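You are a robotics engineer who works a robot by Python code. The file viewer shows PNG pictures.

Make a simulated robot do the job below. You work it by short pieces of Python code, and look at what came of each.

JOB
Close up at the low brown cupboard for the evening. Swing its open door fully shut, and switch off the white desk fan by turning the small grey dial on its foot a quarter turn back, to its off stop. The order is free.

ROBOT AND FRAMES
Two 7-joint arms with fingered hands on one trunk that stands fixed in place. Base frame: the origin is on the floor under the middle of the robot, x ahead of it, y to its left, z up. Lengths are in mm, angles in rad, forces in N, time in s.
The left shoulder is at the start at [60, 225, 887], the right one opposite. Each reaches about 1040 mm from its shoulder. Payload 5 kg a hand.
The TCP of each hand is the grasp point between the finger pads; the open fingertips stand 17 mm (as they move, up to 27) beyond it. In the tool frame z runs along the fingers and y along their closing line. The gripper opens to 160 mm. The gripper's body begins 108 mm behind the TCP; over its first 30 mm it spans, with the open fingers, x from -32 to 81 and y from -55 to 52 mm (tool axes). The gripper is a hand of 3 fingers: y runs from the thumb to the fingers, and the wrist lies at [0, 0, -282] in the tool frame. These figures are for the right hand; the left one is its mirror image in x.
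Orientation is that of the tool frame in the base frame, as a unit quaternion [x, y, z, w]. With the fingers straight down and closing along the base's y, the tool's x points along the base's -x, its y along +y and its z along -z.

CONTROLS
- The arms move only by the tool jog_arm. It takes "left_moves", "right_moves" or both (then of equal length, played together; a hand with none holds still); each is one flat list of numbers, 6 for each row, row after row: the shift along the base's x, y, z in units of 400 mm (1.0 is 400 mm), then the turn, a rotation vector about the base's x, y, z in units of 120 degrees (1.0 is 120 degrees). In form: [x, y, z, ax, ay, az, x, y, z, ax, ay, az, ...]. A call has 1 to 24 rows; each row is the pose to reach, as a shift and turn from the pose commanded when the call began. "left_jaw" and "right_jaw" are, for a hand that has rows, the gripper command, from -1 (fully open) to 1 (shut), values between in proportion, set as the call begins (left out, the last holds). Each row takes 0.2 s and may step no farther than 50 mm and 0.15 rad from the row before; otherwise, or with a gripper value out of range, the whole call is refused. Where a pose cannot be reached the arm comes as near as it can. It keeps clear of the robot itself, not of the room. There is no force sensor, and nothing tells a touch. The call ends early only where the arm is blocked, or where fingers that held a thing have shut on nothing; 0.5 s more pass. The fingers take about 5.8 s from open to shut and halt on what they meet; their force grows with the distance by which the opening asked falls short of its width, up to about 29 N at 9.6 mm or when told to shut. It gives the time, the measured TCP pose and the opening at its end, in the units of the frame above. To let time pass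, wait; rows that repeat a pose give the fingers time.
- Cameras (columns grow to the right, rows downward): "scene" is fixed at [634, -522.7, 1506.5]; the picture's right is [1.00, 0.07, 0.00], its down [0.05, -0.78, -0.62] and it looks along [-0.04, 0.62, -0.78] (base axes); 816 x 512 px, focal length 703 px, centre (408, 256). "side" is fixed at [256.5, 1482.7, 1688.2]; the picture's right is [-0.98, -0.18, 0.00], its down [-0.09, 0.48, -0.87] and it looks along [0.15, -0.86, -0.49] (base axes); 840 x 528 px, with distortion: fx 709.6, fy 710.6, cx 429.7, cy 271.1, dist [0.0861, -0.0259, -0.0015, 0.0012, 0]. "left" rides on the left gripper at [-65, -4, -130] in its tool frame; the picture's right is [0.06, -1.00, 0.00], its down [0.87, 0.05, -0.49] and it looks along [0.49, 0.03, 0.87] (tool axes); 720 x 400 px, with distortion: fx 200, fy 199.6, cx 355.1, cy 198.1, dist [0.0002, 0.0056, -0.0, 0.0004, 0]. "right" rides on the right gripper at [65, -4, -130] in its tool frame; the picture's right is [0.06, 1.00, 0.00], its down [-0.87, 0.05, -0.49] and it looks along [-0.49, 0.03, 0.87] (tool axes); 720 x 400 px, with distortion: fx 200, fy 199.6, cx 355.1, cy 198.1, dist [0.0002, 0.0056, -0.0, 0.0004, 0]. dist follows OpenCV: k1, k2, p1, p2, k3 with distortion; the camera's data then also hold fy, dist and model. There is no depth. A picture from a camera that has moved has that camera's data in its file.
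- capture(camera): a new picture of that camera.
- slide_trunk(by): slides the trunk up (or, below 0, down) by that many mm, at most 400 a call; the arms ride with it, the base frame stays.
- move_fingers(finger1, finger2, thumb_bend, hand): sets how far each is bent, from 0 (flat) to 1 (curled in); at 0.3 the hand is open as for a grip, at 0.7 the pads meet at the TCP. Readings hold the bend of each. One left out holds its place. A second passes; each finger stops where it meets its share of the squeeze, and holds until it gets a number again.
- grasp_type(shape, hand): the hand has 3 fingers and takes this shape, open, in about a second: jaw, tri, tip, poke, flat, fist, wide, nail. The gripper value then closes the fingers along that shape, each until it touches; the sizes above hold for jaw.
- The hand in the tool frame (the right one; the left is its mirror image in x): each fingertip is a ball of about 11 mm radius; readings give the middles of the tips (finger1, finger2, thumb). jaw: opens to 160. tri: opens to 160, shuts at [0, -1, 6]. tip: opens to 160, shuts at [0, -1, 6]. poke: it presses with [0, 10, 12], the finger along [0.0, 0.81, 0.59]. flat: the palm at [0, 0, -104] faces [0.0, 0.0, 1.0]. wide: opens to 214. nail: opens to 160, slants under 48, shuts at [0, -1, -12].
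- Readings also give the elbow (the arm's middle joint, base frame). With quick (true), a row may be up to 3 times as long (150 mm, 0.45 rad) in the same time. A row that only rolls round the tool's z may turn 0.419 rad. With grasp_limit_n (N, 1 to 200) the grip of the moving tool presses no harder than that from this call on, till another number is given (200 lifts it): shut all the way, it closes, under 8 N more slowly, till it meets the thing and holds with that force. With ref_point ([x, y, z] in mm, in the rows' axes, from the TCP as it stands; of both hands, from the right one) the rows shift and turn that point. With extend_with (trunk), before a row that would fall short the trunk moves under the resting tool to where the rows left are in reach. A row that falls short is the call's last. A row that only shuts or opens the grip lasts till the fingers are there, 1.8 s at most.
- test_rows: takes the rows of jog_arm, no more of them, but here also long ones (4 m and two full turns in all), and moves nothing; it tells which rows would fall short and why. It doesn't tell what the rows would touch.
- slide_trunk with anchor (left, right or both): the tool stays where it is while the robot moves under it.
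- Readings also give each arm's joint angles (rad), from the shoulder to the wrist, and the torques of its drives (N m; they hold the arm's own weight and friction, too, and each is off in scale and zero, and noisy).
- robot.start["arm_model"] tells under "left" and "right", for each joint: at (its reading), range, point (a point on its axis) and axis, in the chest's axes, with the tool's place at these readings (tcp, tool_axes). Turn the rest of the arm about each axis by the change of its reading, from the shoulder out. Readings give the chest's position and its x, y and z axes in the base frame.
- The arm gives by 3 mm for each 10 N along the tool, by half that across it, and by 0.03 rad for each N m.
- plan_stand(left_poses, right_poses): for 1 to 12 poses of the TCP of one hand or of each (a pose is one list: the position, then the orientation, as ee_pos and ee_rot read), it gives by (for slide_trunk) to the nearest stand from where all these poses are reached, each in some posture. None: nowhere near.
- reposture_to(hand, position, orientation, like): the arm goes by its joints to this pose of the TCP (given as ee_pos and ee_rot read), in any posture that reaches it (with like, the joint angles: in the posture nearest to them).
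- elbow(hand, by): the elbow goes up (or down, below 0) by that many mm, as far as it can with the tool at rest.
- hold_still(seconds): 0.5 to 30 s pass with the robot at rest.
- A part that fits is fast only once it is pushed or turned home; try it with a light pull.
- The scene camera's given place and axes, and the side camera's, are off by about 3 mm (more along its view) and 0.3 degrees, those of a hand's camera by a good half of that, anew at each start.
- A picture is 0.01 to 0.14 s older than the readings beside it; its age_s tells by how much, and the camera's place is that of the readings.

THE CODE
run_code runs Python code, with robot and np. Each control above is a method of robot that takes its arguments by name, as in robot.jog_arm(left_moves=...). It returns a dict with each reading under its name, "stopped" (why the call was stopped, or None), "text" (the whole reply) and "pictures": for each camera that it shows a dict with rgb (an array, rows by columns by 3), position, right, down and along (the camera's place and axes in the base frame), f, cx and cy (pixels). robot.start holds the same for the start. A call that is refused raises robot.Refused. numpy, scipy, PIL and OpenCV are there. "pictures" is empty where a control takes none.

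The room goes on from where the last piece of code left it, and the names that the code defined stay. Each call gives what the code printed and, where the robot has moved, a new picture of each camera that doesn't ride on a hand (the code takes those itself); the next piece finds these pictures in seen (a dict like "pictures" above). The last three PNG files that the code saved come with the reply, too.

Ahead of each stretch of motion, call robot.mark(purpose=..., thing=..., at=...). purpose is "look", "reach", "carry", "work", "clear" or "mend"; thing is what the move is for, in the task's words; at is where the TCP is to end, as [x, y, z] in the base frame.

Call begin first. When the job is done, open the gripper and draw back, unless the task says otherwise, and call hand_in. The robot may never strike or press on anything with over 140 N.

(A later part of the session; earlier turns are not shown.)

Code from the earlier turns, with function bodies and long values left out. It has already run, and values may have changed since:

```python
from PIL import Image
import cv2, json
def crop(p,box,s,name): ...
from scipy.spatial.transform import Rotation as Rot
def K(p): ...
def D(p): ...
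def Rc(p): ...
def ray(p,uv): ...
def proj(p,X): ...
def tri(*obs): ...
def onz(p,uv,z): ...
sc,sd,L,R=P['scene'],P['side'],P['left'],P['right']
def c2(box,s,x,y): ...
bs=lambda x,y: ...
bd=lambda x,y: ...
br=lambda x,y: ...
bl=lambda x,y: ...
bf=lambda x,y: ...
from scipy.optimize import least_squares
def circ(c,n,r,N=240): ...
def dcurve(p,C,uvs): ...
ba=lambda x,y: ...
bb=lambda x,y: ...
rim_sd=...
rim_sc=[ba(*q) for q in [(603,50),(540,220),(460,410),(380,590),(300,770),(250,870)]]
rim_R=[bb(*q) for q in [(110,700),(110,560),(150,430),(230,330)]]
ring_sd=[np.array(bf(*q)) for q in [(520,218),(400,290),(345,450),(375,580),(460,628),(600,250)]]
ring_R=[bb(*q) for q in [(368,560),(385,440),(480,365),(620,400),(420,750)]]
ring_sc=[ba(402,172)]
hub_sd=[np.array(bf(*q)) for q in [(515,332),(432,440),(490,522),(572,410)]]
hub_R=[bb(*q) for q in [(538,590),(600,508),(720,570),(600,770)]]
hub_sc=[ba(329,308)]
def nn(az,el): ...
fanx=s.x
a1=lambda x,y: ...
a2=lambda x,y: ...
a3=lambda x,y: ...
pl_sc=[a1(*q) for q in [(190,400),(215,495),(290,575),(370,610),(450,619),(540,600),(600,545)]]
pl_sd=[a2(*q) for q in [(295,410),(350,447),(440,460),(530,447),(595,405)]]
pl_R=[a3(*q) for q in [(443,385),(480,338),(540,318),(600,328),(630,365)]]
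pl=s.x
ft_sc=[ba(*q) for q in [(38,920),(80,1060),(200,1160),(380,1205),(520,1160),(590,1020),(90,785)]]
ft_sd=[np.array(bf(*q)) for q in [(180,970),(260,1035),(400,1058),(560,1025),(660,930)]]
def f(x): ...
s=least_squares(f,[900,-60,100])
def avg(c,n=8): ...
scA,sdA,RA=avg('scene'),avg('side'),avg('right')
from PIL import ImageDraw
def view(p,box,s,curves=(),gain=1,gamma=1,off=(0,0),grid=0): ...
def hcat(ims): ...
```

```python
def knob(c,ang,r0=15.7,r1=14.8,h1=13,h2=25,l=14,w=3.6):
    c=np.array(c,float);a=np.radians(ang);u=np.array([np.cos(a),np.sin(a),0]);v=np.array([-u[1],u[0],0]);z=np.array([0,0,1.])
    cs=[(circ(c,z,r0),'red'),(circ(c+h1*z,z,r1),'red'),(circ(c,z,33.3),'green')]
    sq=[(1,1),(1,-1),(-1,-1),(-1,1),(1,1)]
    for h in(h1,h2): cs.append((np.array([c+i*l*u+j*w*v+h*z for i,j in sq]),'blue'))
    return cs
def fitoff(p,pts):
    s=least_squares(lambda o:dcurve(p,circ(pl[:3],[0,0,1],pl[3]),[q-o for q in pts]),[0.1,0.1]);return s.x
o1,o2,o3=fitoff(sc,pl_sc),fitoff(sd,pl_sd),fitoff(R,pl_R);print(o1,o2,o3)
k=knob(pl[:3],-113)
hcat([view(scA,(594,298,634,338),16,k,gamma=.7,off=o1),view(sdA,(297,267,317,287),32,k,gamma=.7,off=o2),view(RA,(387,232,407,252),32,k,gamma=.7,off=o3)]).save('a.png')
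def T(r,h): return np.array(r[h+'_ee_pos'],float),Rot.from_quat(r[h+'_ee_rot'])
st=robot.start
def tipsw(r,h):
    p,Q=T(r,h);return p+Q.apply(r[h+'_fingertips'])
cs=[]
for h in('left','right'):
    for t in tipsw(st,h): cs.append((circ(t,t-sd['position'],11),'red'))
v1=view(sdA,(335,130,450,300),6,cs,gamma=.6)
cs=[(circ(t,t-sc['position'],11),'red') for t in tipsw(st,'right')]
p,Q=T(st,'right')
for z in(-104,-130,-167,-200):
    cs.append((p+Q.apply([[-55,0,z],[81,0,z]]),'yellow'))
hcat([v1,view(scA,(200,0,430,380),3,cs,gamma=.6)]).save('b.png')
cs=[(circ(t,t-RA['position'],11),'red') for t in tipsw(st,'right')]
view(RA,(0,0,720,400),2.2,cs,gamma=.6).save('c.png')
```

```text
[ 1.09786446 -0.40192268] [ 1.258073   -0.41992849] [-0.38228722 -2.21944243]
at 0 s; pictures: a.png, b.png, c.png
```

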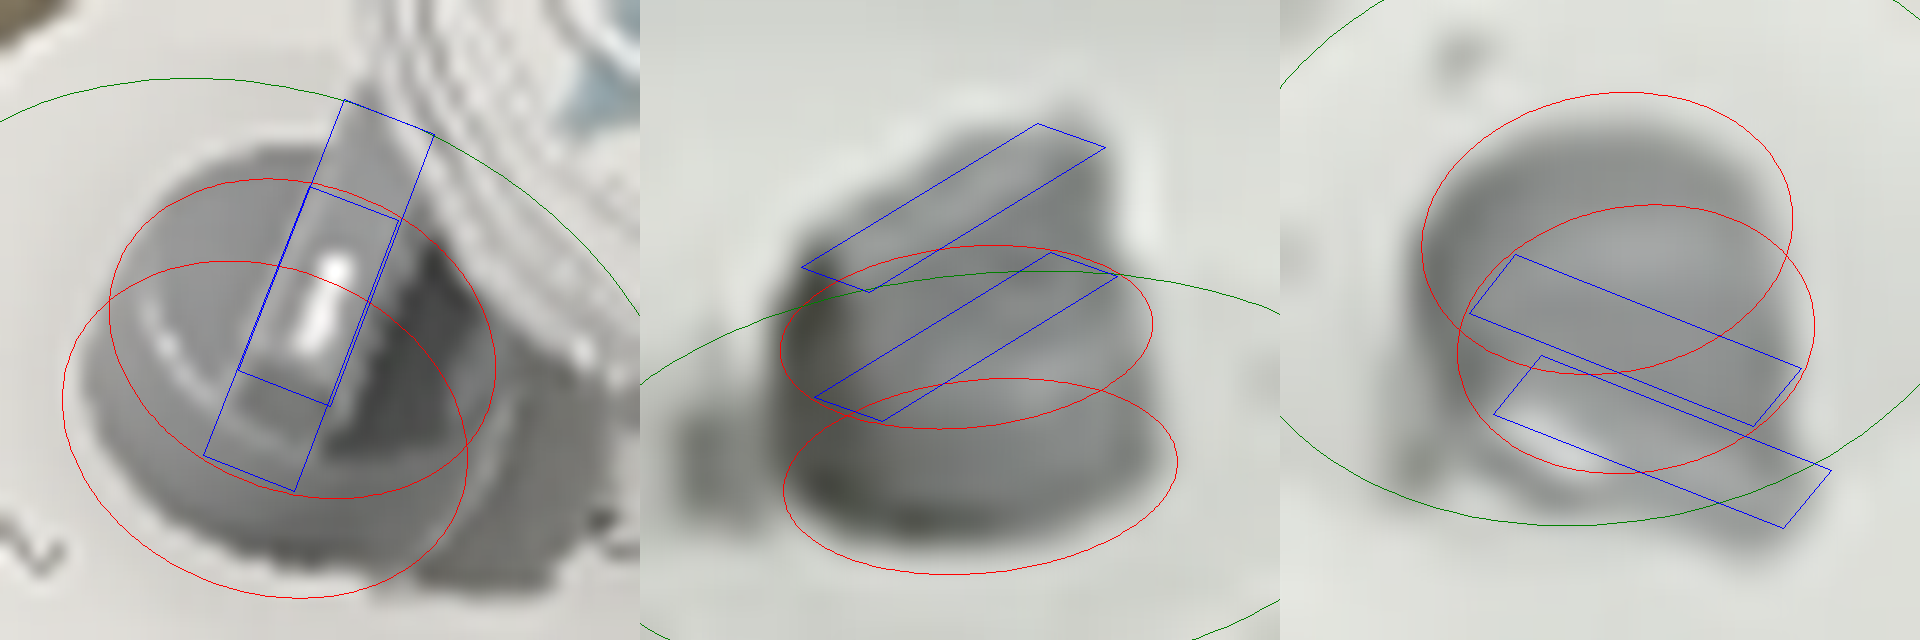

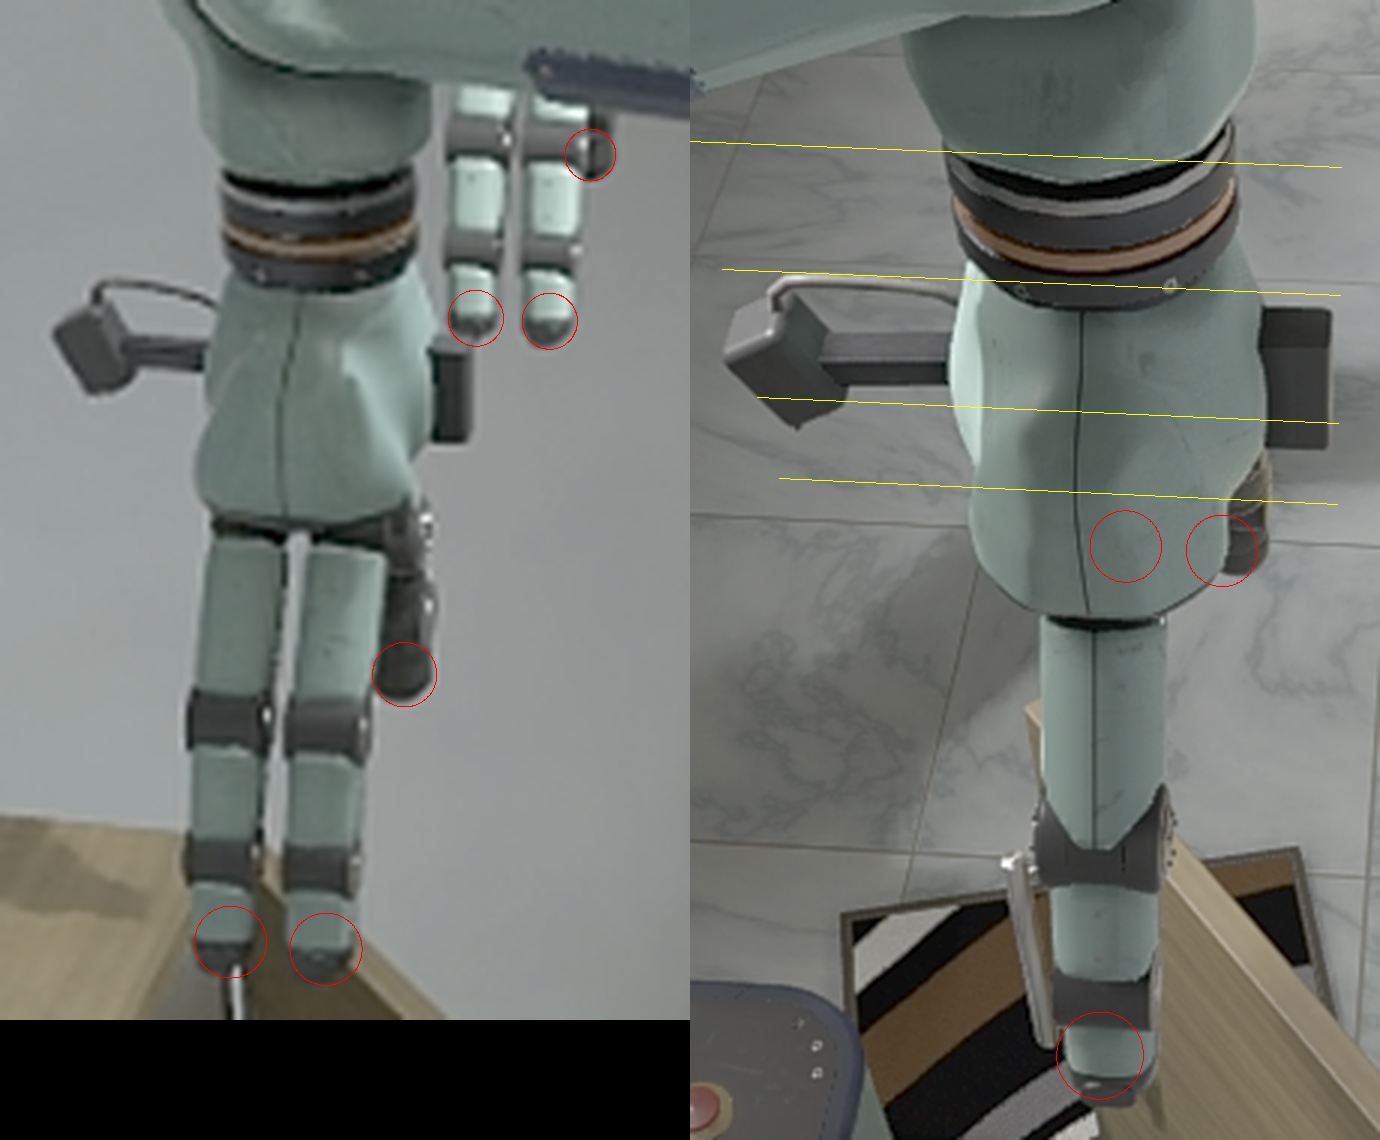

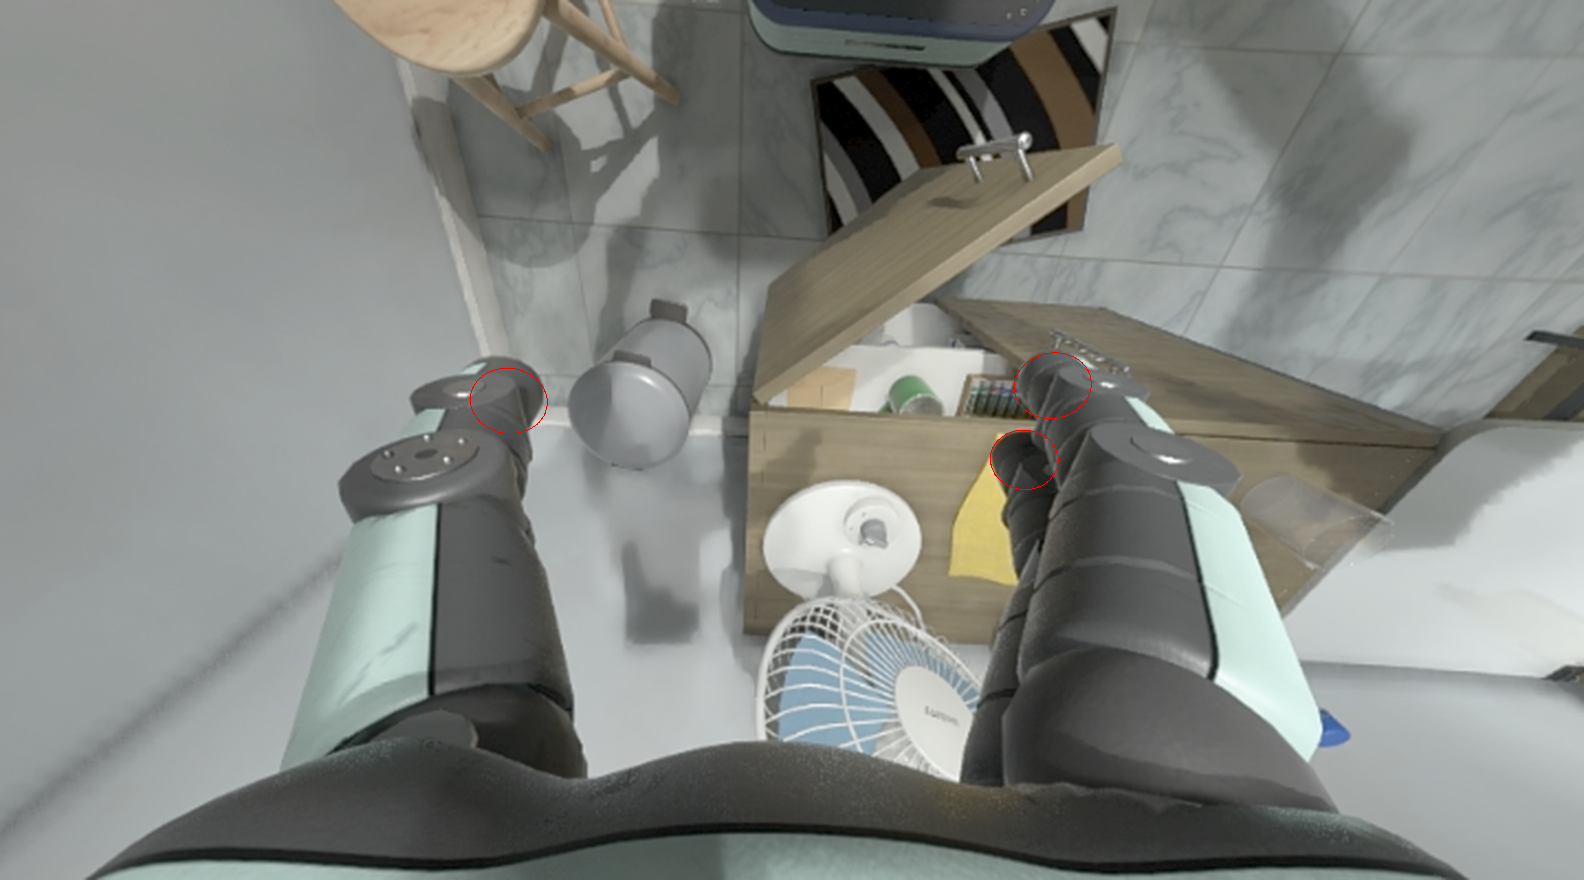

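```python
# pillar
for (a,b) in [((335,905),(410,862)),((405,760),(400,725))]:
    print('pillar',tri((sc,ba(*a)),(sd,bf(*b))))
print('pillar R/side',tri((R,a3(432,545)),(sd,bf(410,850))))
def handR(az,el,roll):
    # az: azimuth in which the fingers point, el: downward pitch, roll: raises the +y (finger) side
    z=nn(np.radians(az),-np.radians(el)); y=np.array([-np.sin(np.radians(az)),np.cos(np.radians(az)),0]); x=np.cross(y,z)
    return Rot.from_matrix(np.c_[x,y,z])*Rot.from_rotvec([0,0,np.radians(roll)])
def hand_spheres(half=26,tz=12,mir=-1):
    S=[]
    for x,sg in((15,1),(-15,1),(0,-1)):
        for t in np.linspace(0,1,12):
            S.append([x,sg*(half+(46-half)*t+6*np.sin(np.pi*t)),tz+(-108-tz)*t,11+4*min(1,4*t)])
    for z in(-115,-130,-145):
        for y in(-28,0,28): S.append([0,y,z,35])
    for z in(-160,-180,-200): S.append([0,0,z,37])
    for z in(-230,-260,-290): S.append([0,0,z,52])
    for z in(-128,-150): S.append([-42*mir,0,z,20])
    S+= [[70*mir,-4,-140,22],[45*mir,-4,-142,12],[70*mir,-4,-160,8]]
    return np.array(S,float)
fc,fn=fanx[:3],nn(fanx[3],fanx[4])
prof=np.array([(0,47),(43,47),(87,43),(110,37),(126,24),(137,5),(137,-5),(126,-28),(100,-42),(0,-45)],float)
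def cage_d(X):
    v=X-fc;a=v@fn;r=np.linalg.norm(v-np.outer(a,fn),axis=1)
    return np.array([-cv2.pointPolygonTest(np.vstack([prof,prof[::-1]*[-1,1]]).astype(np.float32),(float(i),float(j)),True) for i,j in zip(r,a)])
def clear(p,Q,S):
    X=p+Q.apply(S[:,:3]);return (cage_d(X)-S[:,3]).min()
C0=np.array([855,-26,772.])
S=hand_spheres(30)
mid=np.array([7.5,0,12])
print(handR(0,30,17).apply([[15,25,12],[0,-25,12],[-15,25,12]]))
for el in(20,25,30,35,40):
    print(el,[(az,int(clear(C0-handR(az,el,17).apply(mid),handR(az,el,17),S))) for az in(-85,-80,-75,-70,-65,-60,-30,10,15,20,25,30,35)])
```

```text
pillar (array([915.4, -52.3, 763.4]), [2.5, 2.5])
pillar (array([913.9, -41.1, 840.3]), [8.9, 8.9])
pillar R/side (array([913.3, -56.6, 765. ]), [1.3, 1.3])
[[  6.87466548  28.29319447 -12.0927301 ]
 [  6.73765854 -23.9076189  -12.33003309]
 [ 21.21923682  19.52204333  12.75279628]]
20 [(-85, 27), (-80, 29), (-75, 31), (-70, 32), (-65, 34), (-60, 35), (-30, 43), (10, 49), (15, 47), (20, 41), (25, 35), (30, 29), (35, 23)]
25 [(-85, 23), (-80, 25), (-75, 27), (-70, 29), (-65, 31), (-60, 32), (-30, 40), (10, 42), (15, 36), (20, 29), (25, 22), (30, 16), (35, 10)]
30 [(-85, 17), (-80, 20), (-75, 22), (-70, 24), (-65, 26), (-60, 28), (-30, 37), (10, 30), (15, 24), (20, 18), (25, 11), (30, 4), (35, -2)]
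35 [(-85, 10), (-80, 13), (-75, 15), (-70, 18), (-65, 20), (-60, 22), (-30, 33), (10, 17), (15, 12), (20, 6), (25, 0), (30, -5), (35, -12)]
40 [(-85, 2), (-80, 5), (-75, 8), (-70, 11), (-65, 13), (-60, 16), (-30, 28), (10, 5), (15, 0), (20, -4), (25, -10), (30, -16), (35, -22)]
at 0 s; pictures: none, as the robot has not moved
```

```python
from scipy.spatial.transform import Slerp
cmd={h:T(st,h) for h in('left','right')}
def rows(h,poses):
    p0,Q0=cmd[h];o=[]
    for p,Q in poses: o+=list((np.array(p)-p0)/400)+list((Q*Q0.inv()).as_rotvec()/np.radians(120))
    return [float(x) for x in o]
def steps(h,poses):
    ps=[cmd[h]]+list(poses)
    return [(int(np.linalg.norm(b[0]-a[0])),round((b[1]*a[1].inv()).magnitude(),3)) for a,b in zip(ps,ps[1:])]
def dialpose(az,el=28,roll=17,back=0,up=0,C=None,m=None):
    Q=handR(az,el,roll);return ((C0 if C is None else C)-Q.apply((mid if m is None else m)+[0,0,back])+[0,0,up],Q)
print(robot.plan_stand(left_poses=[[float(x) for x in np.r_[p,Q.as_quat()]] for p,Q in [dialpose(-76,back=70),dialpose(-76),dialpose(-30),dialpose(20)]])['text'])
print(robot.test_rows(left_moves=rows('left',[dialpose(-76,back=70),dialpose(-76)]+[dialpose(a) for a in range(-66,25,10)]))['text'])
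# door
H=np.array([712,-178.]) # hinge estimate
def ball(th,gap=0,rho=280,z=675):
    t=np.radians(th);u=np.array([-np.sin(t),np.cos(t)]);n=np.array([-np.cos(t),-np.sin(t)])
    return np.r_[H+rho*u+(9.5+11+gap)*n,z]
Qd=handR(20,50,0); tipd=np.array([-15,11,6.])
def doorpose(th,gap=0): return (ball(th,gap)-Qd.apply(tipd),Qd)
print(doorpose(40.3,50)[0],doorpose(40.3)[0],doorpose(0)[0])
print(robot.test_rows(right_moves=rows('right',[doorpose(40.3,50),doorpose(40.3),doorpose(20),doorpose(0),(np.array([540,-300,860]),Qd)]))['text'])
```

```text
by: None
every row is in reach
left fingertips at the last pose, as now bent (base frame): [[838.0, 54.0, 818.0], [822.0, 57.0, 793.0], [878.0, -115.0, 759.0]]
[466.47113477 -25.63728329 669.95445251] [504.60455126   6.70220569 669.95445251] [680.84039028  86.41426386 669.95445251]
right hand would fall short: row 1 (row 1: joint 4 at its end (1 is at the shoulder); short by 40.0 mm and 0.07 rad; another posture of the arm reaches the last pose; with extend_with the robot looks for a place from which the rows are in reach)
right fingertips at the last pose, as now bent (base frame): [[502.0, -218.0, 845.0], [523.0, -210.0, 864.0], [574.0, -385.0, 856.0]]
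at 0 s; pictures: scene, side
```

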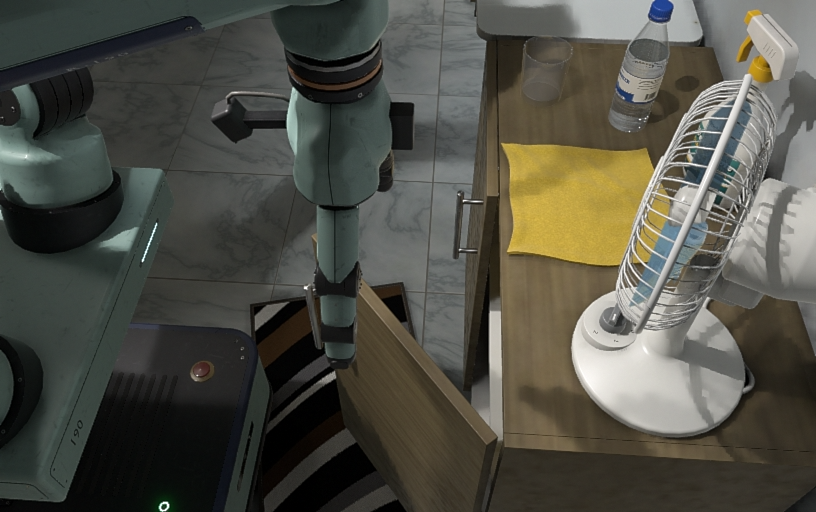

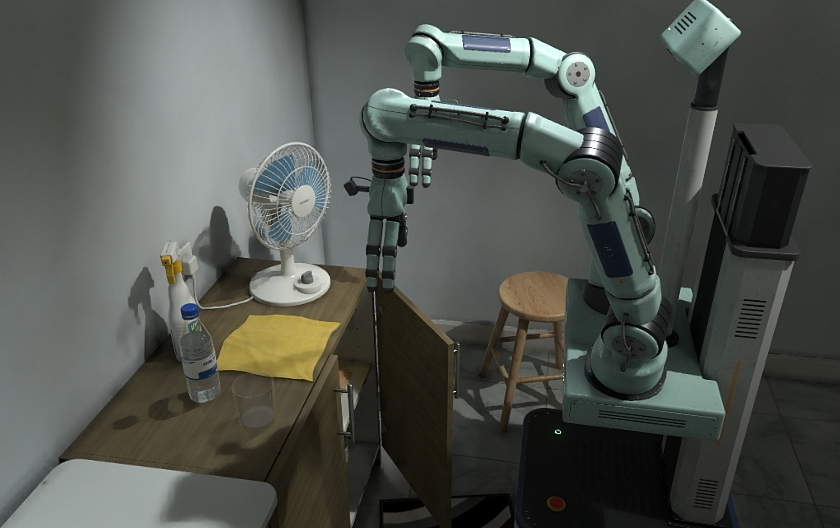

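```python
def doorpose(th,gap=0):
    Q=handR(20,58+10*min(th,40.3)/40.3,0)
    return (ball(th,gap,rho=275,z=682)-Q.apply(tipd),Q)
def ease(n): 
    t=np.arange(1,n+1)/n; return (1-np.cos(np.pi*t))/2
def bez(pts,t):
    pts=[np.array(p,float) for p in pts]
    while len(pts)>1: pts=[a*(1-t)+b*t for a,b in zip(pts,pts[1:])]
    return pts[0]
def path(h,goal,n,via=(),rot_by=1.0):
    p0,Q0=cmd[h];sl=Slerp([0,1],Rot.concatenate([Q0,goal[1]]))
    tt=np.linspace(0,1,400);B=np.array([bez([p0,*via,goal[0]],t) for t in tt]);s=np.r_[0,np.cumsum(np.linalg.norm(np.diff(B,axis=0),axis=1))]+tt*1e-6
    return [(bez([p0,*via,goal[0]],np.interp(e*s[-1],s,tt)),sl(min(1,e/rot_by))) for e in ease(n)]
g=doorpose(40.3,25)
pa=path('right',g,18,via=[[480,-70,780]])
print(g[0],steps('right',pa))
n0=np.array([-.763,-.647])
for p,Q in pa:
    X=p+Q.apply([[-15,91,16],[15,91,16],[0,-92,16]]); X2=p+Q.apply([[-15,50,16],[15,50,16],[0,-50,16]])
    print(p.round(),((X[:,:2]-[702,-180])@n0-11).round(),((X2[:,:2]-[702,-180])@n0-11).round(),X[:,2].min().round()-11)
print(robot.test_rows(right_moves=rows('right',pa+[doorpose(40.3),doorpose(20),doorpose(0),(np.array([560,-330,900]),handR(5,65,0))]))['text'])
```

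```text
[488.01251551 -13.55723446 681.94400423] [(3, 0.004), (8, 0.012), (14, 0.019), (19, 0.026), (24, 0.032), (28, 0.037), (31, 0.041), (33, 0.044), (34, 0.045), (34, 0.045), (33, 0.044), (31, 0.041), (28, 0.037), (24, 0.032), (19, 0.026), (14, 0.019), (8, 0.012), (3, 0.004)]
[ 560. -158. 1041.] [ 13.  36. 143.] [ 40.  63. 116.] 1014.0
[ 557. -155. 1033.] [ 14.  37. 142.] [ 40.  63. 115.] 1005.0
[ 553. -151. 1019.] [ 14.  38. 141.] [ 40.  64. 115.] 992.0
[ 548. -144. 1001.] [ 15.  39. 140.] [ 40.  64. 114.] 974.0
[ 541. -137.  979.] [ 16.  40. 138.] [ 41.  65. 113.] 951.0
[ 534. -128.  953.] [ 17.  41. 135.] [ 41.  65. 111.] 925.0
[ 526. -117.  924.] [ 18.  42. 132.] [ 41.  65. 108.] 896.0
[ 518. -106.  894.] [ 18.  43. 128.] [ 40.  65. 105.] 865.0
[511. -94. 862.] [ 18.  43. 123.] [ 39.  64. 102.] 834.0
[504. -82. 830.] [ 17.  43. 117.] [37. 62. 97.] 802.0
[498. -69. 800.] [ 15.  41. 111.] [34. 60. 92.] 771.0
[493. -57. 771.] [ 13.  39. 104.] [30. 56. 86.] 742.0
[490. -46. 745.] [ 9. 35. 96.] [26. 52. 79.] 715.0
[488. -35. 723.] [ 6. 32. 89.] [21. 47. 73.] 693.0
[487. -26. 705.] [ 2. 28. 82.] [17. 43. 67.] 675.0
[487. -19. 692.] [-2. 24. 76.] [12. 39. 61.] 661.0
[488. -15. 685.] [-5. 21. 72.] [10. 36. 58.] 653.0
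[488. -14. 682.] [-6. 20. 71.] [ 9. 35. 56.] 650.0
every row is in reach
right fingertips at the last pose, as now bent (base frame): [[540.0, -241.0, 887.0], [568.0, -239.0, 900.0], [569.0, -422.0, 895.0]]
at 0 s; pictures: scene, side
```

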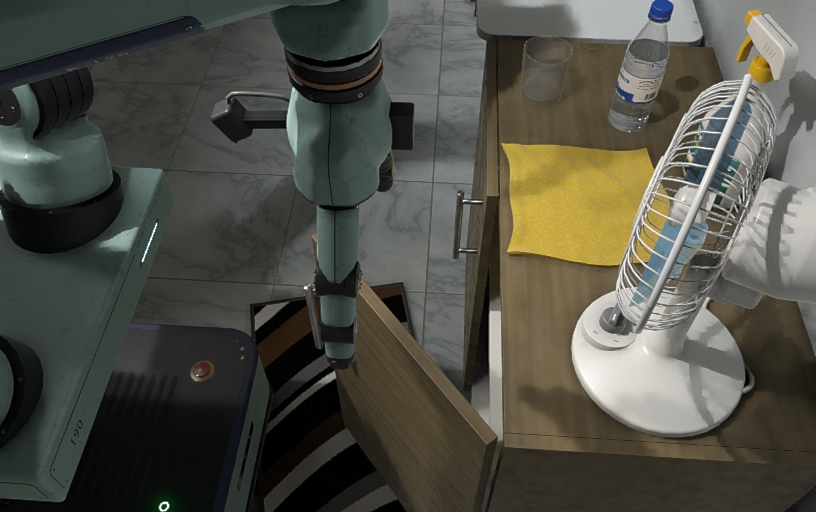

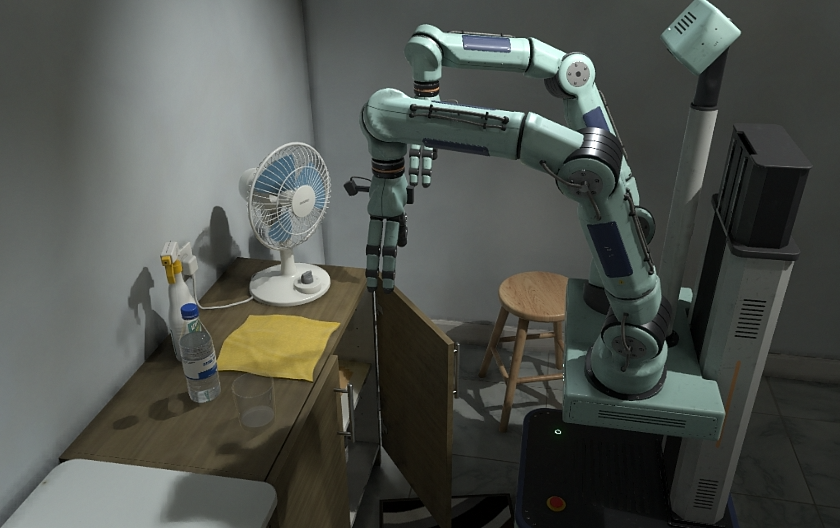

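```python
def go(h,poses,**kw):
    global last
    r=robot.jog_arm(**{h+'_moves':rows(h,poses)},**kw); last=r
    if r['stopped'] is None: cmd[h]=(np.array(poses[-1][0],float),poses[-1][1])
    p,Q=T(r,h)
    print('stopped',r['stopped'],'clock',r['clock'],'pos',p,'err',(p-poses[-1][0]).round(1),(Q*poses[-1][1].inv()).as_rotvec().round(3))
    for k in('opening','fingertips','joint angles','joint torques','elbow'): print(' ',k,r[h+'_'+k])
    print('  chest',r['chest position'],list(r['pictures']))
    return r
g=doorpose(40.3,32)
pa=path('right',g,21,via=[[470,-75,780]])
robot.mark(purpose='reach',thing='open cupboard door',at=[float(x) for x in g[0]])
r=go('right',pa,right_jaw=0.8)
print(r['text'])
R1=robot.capture(camera='right')['pictures']['right']
view(R1,(0,0,720,400),2,gamma=.7).save('a.png')
```

```text
stopped None clock 4.7 pos [482. -19. 681.] err [-0.7 -0.9 -0.9] [ 0.007 -0.001 -0.004]
  opening 15.5
  fingertips [[15.3, 18.1, 6.0], [-16.1, 17.9, 5.8], [-0.4, -19.4, 4.9]]
  joint angles [-0.77, 0.56, -0.307, 2.344, -1.422, 0.225, -0.171]
  joint torques [-6.7, -17.63, 0.79, -6.63, -0.19, -0.18, 0.06]
  elbow [245.8, -182.0, 1244.2]
  chest [0.1, -0.6, 886.2] []
clock: 4.7
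left_ee_pos: [544.3, 304.5, 1026.9]
left_ee_rot: [0.0, 1.0, 0.0, 0.0]
left_opening: 159.9
left_shape: jaw
left_bend: [0.3, 0.3, 0.3]
left_fingertips: [[-14.8, 91.5, 5.9], [15.0, 90.8, 5.7], [0.2, -91.8, 5.0]]
left_joint angles: [-0.255, 0.251, -0.145, 1.306, -0.969, 1.99, 1.016]
left_joint torques: [-6.55, -10.77, 1.62, -10.85, -0.08, -0.12, 0.12]
left_elbow: [194.0, 328.1, 1254.1]
right_ee_pos: [482.0, -19.0, 681.0]
right_ee_rot: [-0.168, 0.967, 0.036, 0.189]
right_opening: 15.5
right_shape: jaw
right_bend: [0.66, 0.66, 0.66]
right_fingertips: [[15.3, 18.1, 6.0], [-16.1, 17.9, 5.8], [-0.4, -19.4, 4.9]]
right_joint angles: [-0.77, 0.56, -0.307, 2.344, -1.422, 0.225, -0.171]
right_joint torques: [-6.7, -17.63, 0.79, -6.63, -0.19, -0.18, 0.06]
right_elbow: [245.8, -182.0, 1244.2]
right joints allow a turn about the tool's z of: [5.934, -2.793]
trunk travel left (down, up): [-275.0, 315.0]
chest position: [0.1, -0.6, 886.2]
chest axes: [[1.0, 0.0, -0.0002], [0.0, 1.0, 0.0001], [0.0002, -0.0001, 1.0]]
at 5 s; pictures: scene, side, a.png
```

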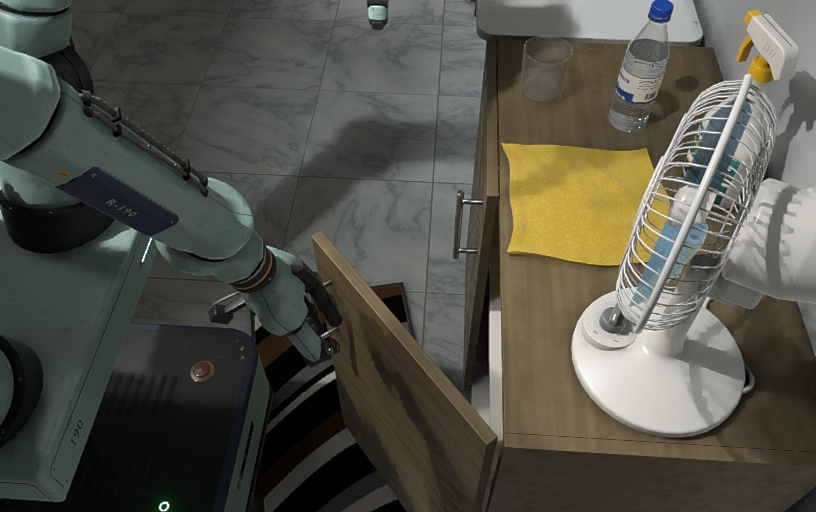

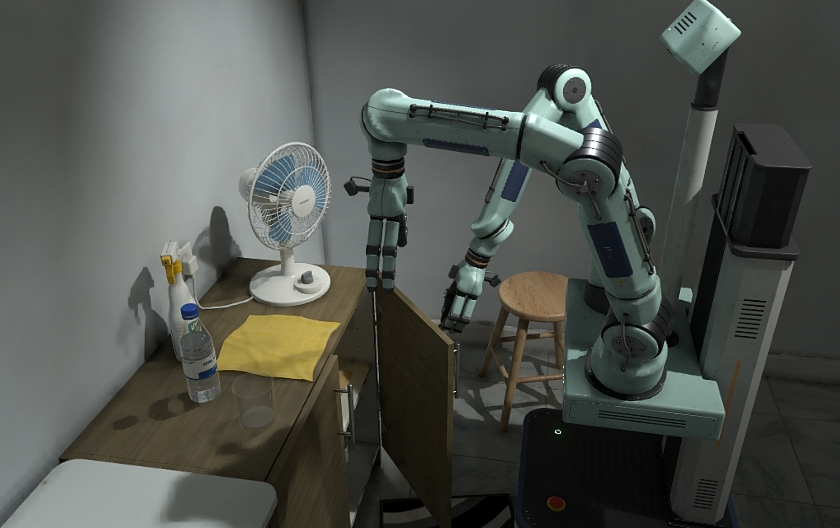

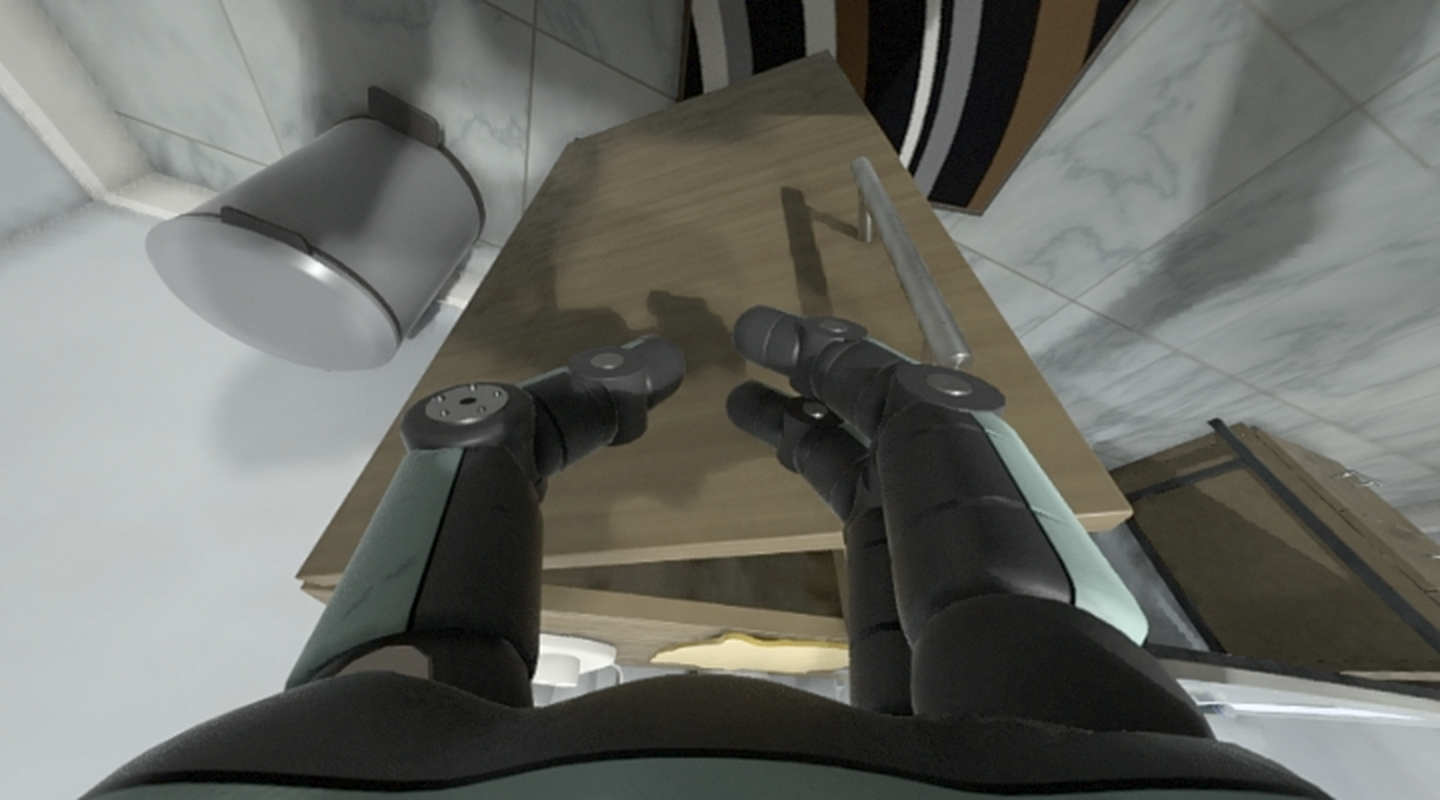

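```python
b1=lambda x,y:c2((0,0),2,x,y)
print('free outer',tri((R,br(936,125)),(L,bl(345,571)),(R1,b1(1133,511))))
print('hinge outer',tri((R,br(112,696)),(R1,b1(296,577))))
print('closed door corner from L',onz(L,bl(211,69),720),onz(L,bl(0,87),720))
print('closed handle top',tri((sc,bs(632,45)),(sd,bd(121,538)),(L,bl(116,195))),onz(L,bl(116,195),678))
print('cup front from R',onz(R,br(106,736),722),onz(R,br(700,753),722))
view(L,(140,0,420,80),6,gamma=.6).save('a.png')
```

```text
free outer (array([443.6, 120.2, 719.4]), [1.8, 0.7, 1.1])
hinge outer (array([ 696.5, -183. ,  718. ]), [0.1, 0.1])
closed door corner from L [700.5 219.9 720. ] [700.2 320.7 720. ]
closed handle top (array([661.7, 263.5, 678.7]), [4.9, 2.1, 3.0]) [658.9 262.4 678. ]
cup front from R [ 716.8 -185.2  722. ] [708.2 116.  722. ]
at 5 s; pictures: a.png
```

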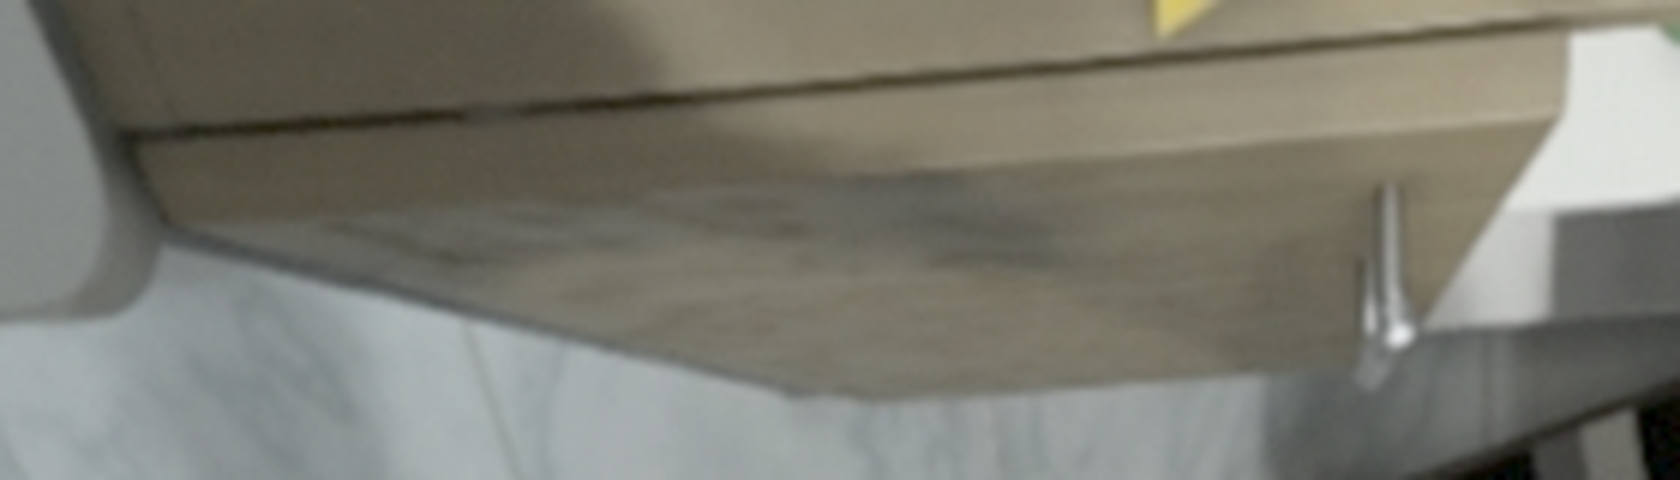

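```python
H=np.array([700,-182.]); tipd=np.array(last['right_fingertips'][1])
def ball(th,gap=0,rho=278,z=682):
    t=np.radians(th);u=np.array([-np.sin(t),np.cos(t)]);n=np.array([-np.cos(t),-np.sin(t)])
    return np.r_[H+rho*u+(11+gap)*n,z]
def doorpose(th,gap=0):
    Q=handR(20,58+10*min(th,45)/45,0)
    return (ball(th,gap,rho=282)-Q.apply(tipd),Q)
ths=[44,42,40,38,35.7,33,30,27,24,21,18,15,12.2,9.7,7.5,5.6,4,2.7,1.6,.8,.3,0]
pa=[doorpose(t) for t in ths]
print(cmd['right'][0],pa[0][0],pa[-1][0],steps('right',pa))
robot.mark(purpose='work',thing='open cupboard door',at=[float(x) for x in pa[-1][0]])
r=go('right',pa)
R2=robot.capture(camera='right')['pictures']['right'];L2=robot.capture(camera='left')['pictures']['left'];s2=robot.capture(camera='scene')['pictures']['scene']
view(R2,(0,0,720,400),2,gamma=.7).save('a.png')
view(L2,(260,0,540,80),6,gamma=.6).save('b.png')
view(s2,(400,150,560,470),4,gamma=.7).save('c.png')
```

```text
[482.6738372  -18.08476291 681.94400423] [486.2491656   -9.45567925 681.28018131] [679.40382241  77.45849487 678.3869788 ] [(9, 0.004), (9, 0.008), (9, 0.008), (9, 0.008), (11, 0.009), (13, 0.01), (14, 0.012), (14, 0.012), (14, 0.012), (14, 0.012), (14, 0.012), (14, 0.012), (13, 0.011), (12, 0.01), (10, 0.009), (9, 0.007), (7, 0.006), (6, 0.005), (5, 0.004), (3, 0.003), (2, 0.002), (1, 0.001)]
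stopped None clock 9.5 pos [676.1  77.  676.4] err [-3.3 -0.5 -2. ] [ 0.002  0.008 -0.005]
  opening 15.5
  fingertips [[15.3, 18.1, 6.0], [-16.1, 17.9, 5.8], [0.4, -19.1, 3.7]]
  joint angles [-0.571, 0.867, -0.131, 1.768, -1.258, 0.319, -0.468]
  joint torques [-9.55, -28.0, 1.86, -11.72, -0.62, -1.25, -0.16]
  elbow [340.2, -136.0, 1166.5]
  chest [-0.2, -0.6, 886.1] []
at 9 s; pictures: scene, side, a.png, b.png, c.png
```

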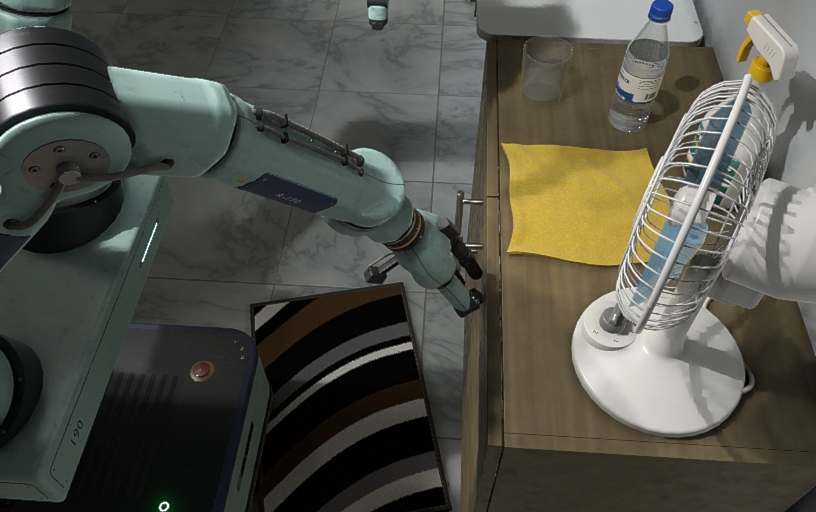

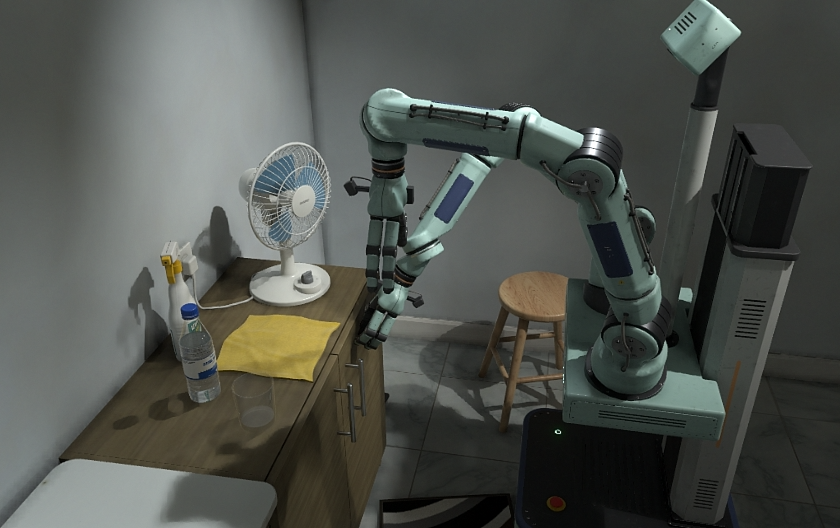

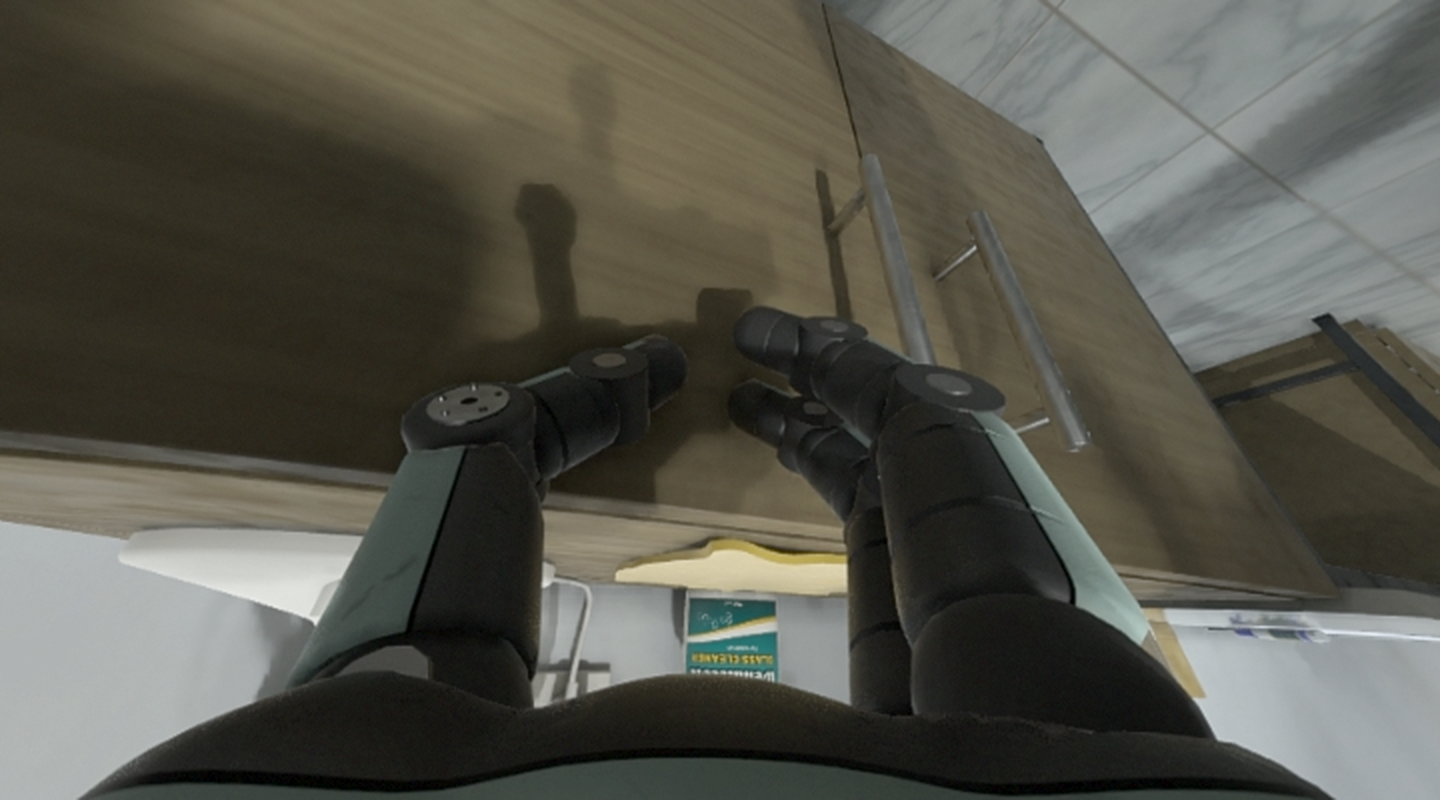

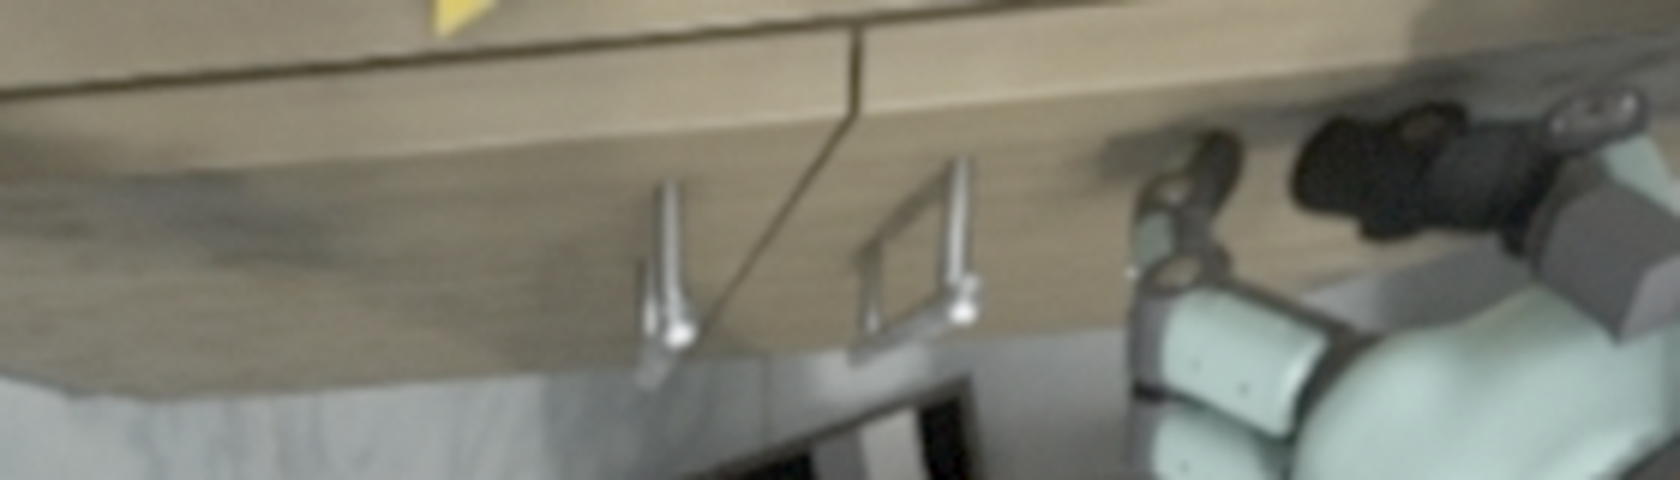

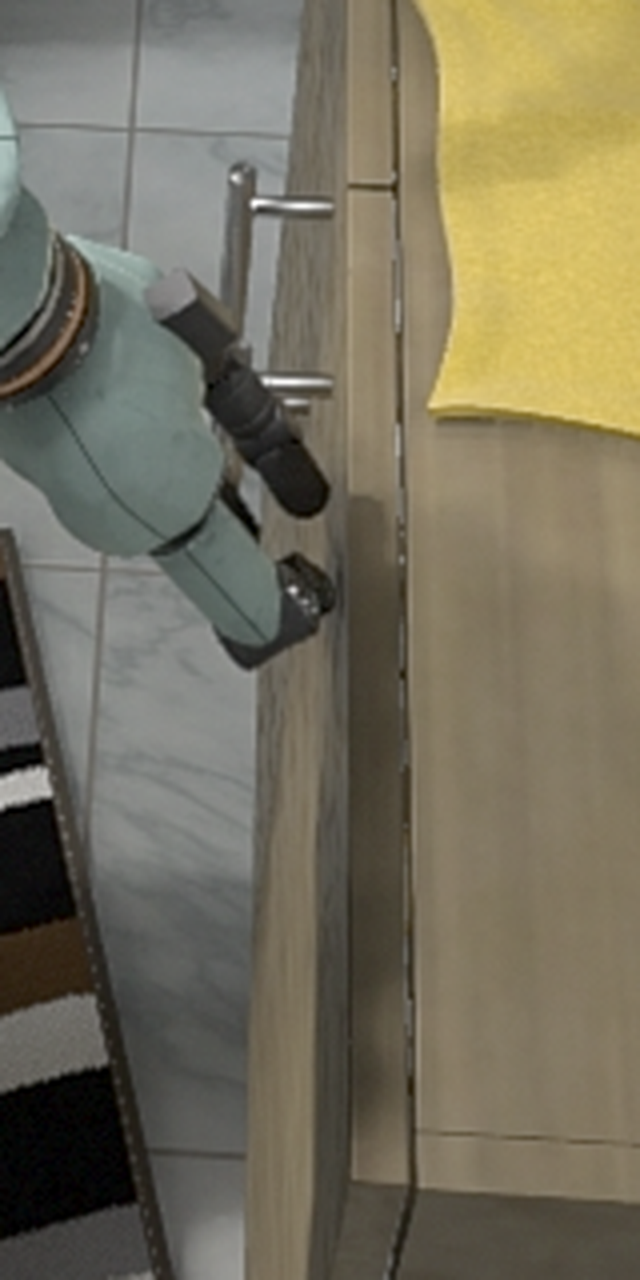

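```python
g=(np.array([550,-300,850.]),handR(20,68,0))
pa=path('right',g,16,via=[[560,50,720]])
print(steps('right',pa))
t=robot.test_rows(right_moves=rows('right',pa))['text'];print(t)
if 'every row' in t:
    robot.mark(purpose='clear',thing='cupboard door',at=[float(x) for x in g[0]])
    r=go('right',pa,right_jaw=-1)
    R3=robot.capture(camera='right')['pictures']['right'];L3=robot.capture(camera='left')['pictures']['left']
    view(R3,(0,0,720,400),2,gamma=.7).save('a.png')
    view(L3,(260,0,540,80),6,gamma=.6).save('b.png')
```

```text
[(4, 0.002), (12, 0.005), (20, 0.008), (28, 0.011), (34, 0.013), (39, 0.015), (42, 0.016), (44, 0.017), (44, 0.017), (42, 0.016), (39, 0.015), (34, 0.013), (28, 0.011), (21, 0.008), (12, 0.005), (4, 0.002)]
every row is in reach
right fingertips at the last pose, as now bent (base frame): [[532.0, -287.0, 838.0], [558.0, -278.0, 850.0], [557.0, -317.0, 846.0]]
stopped None clock 13.1 pos [ 550.3 -300.5  850.7] err [ 0.3 -0.5  0.7] [0.001 0.002 0.003]
  opening 160.0
  fingertips [[15.1, 90.4, 5.6], [-14.6, 91.1, 6.1], [0.8, -92.9, 5.2]]
  joint angles [0.194, 0.075, 0.129, 2.037, -0.499, 0.785, -2.059]
  joint torques [-6.43, -16.39, 3.37, -9.11, 0.07, -0.68, 0.05]
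  elbow [126.6, -371.0, 1258.1]
  chest [0.1, -0.6, 886.2] []
at 13 s; pictures: scene, side, a.png, b.png
```

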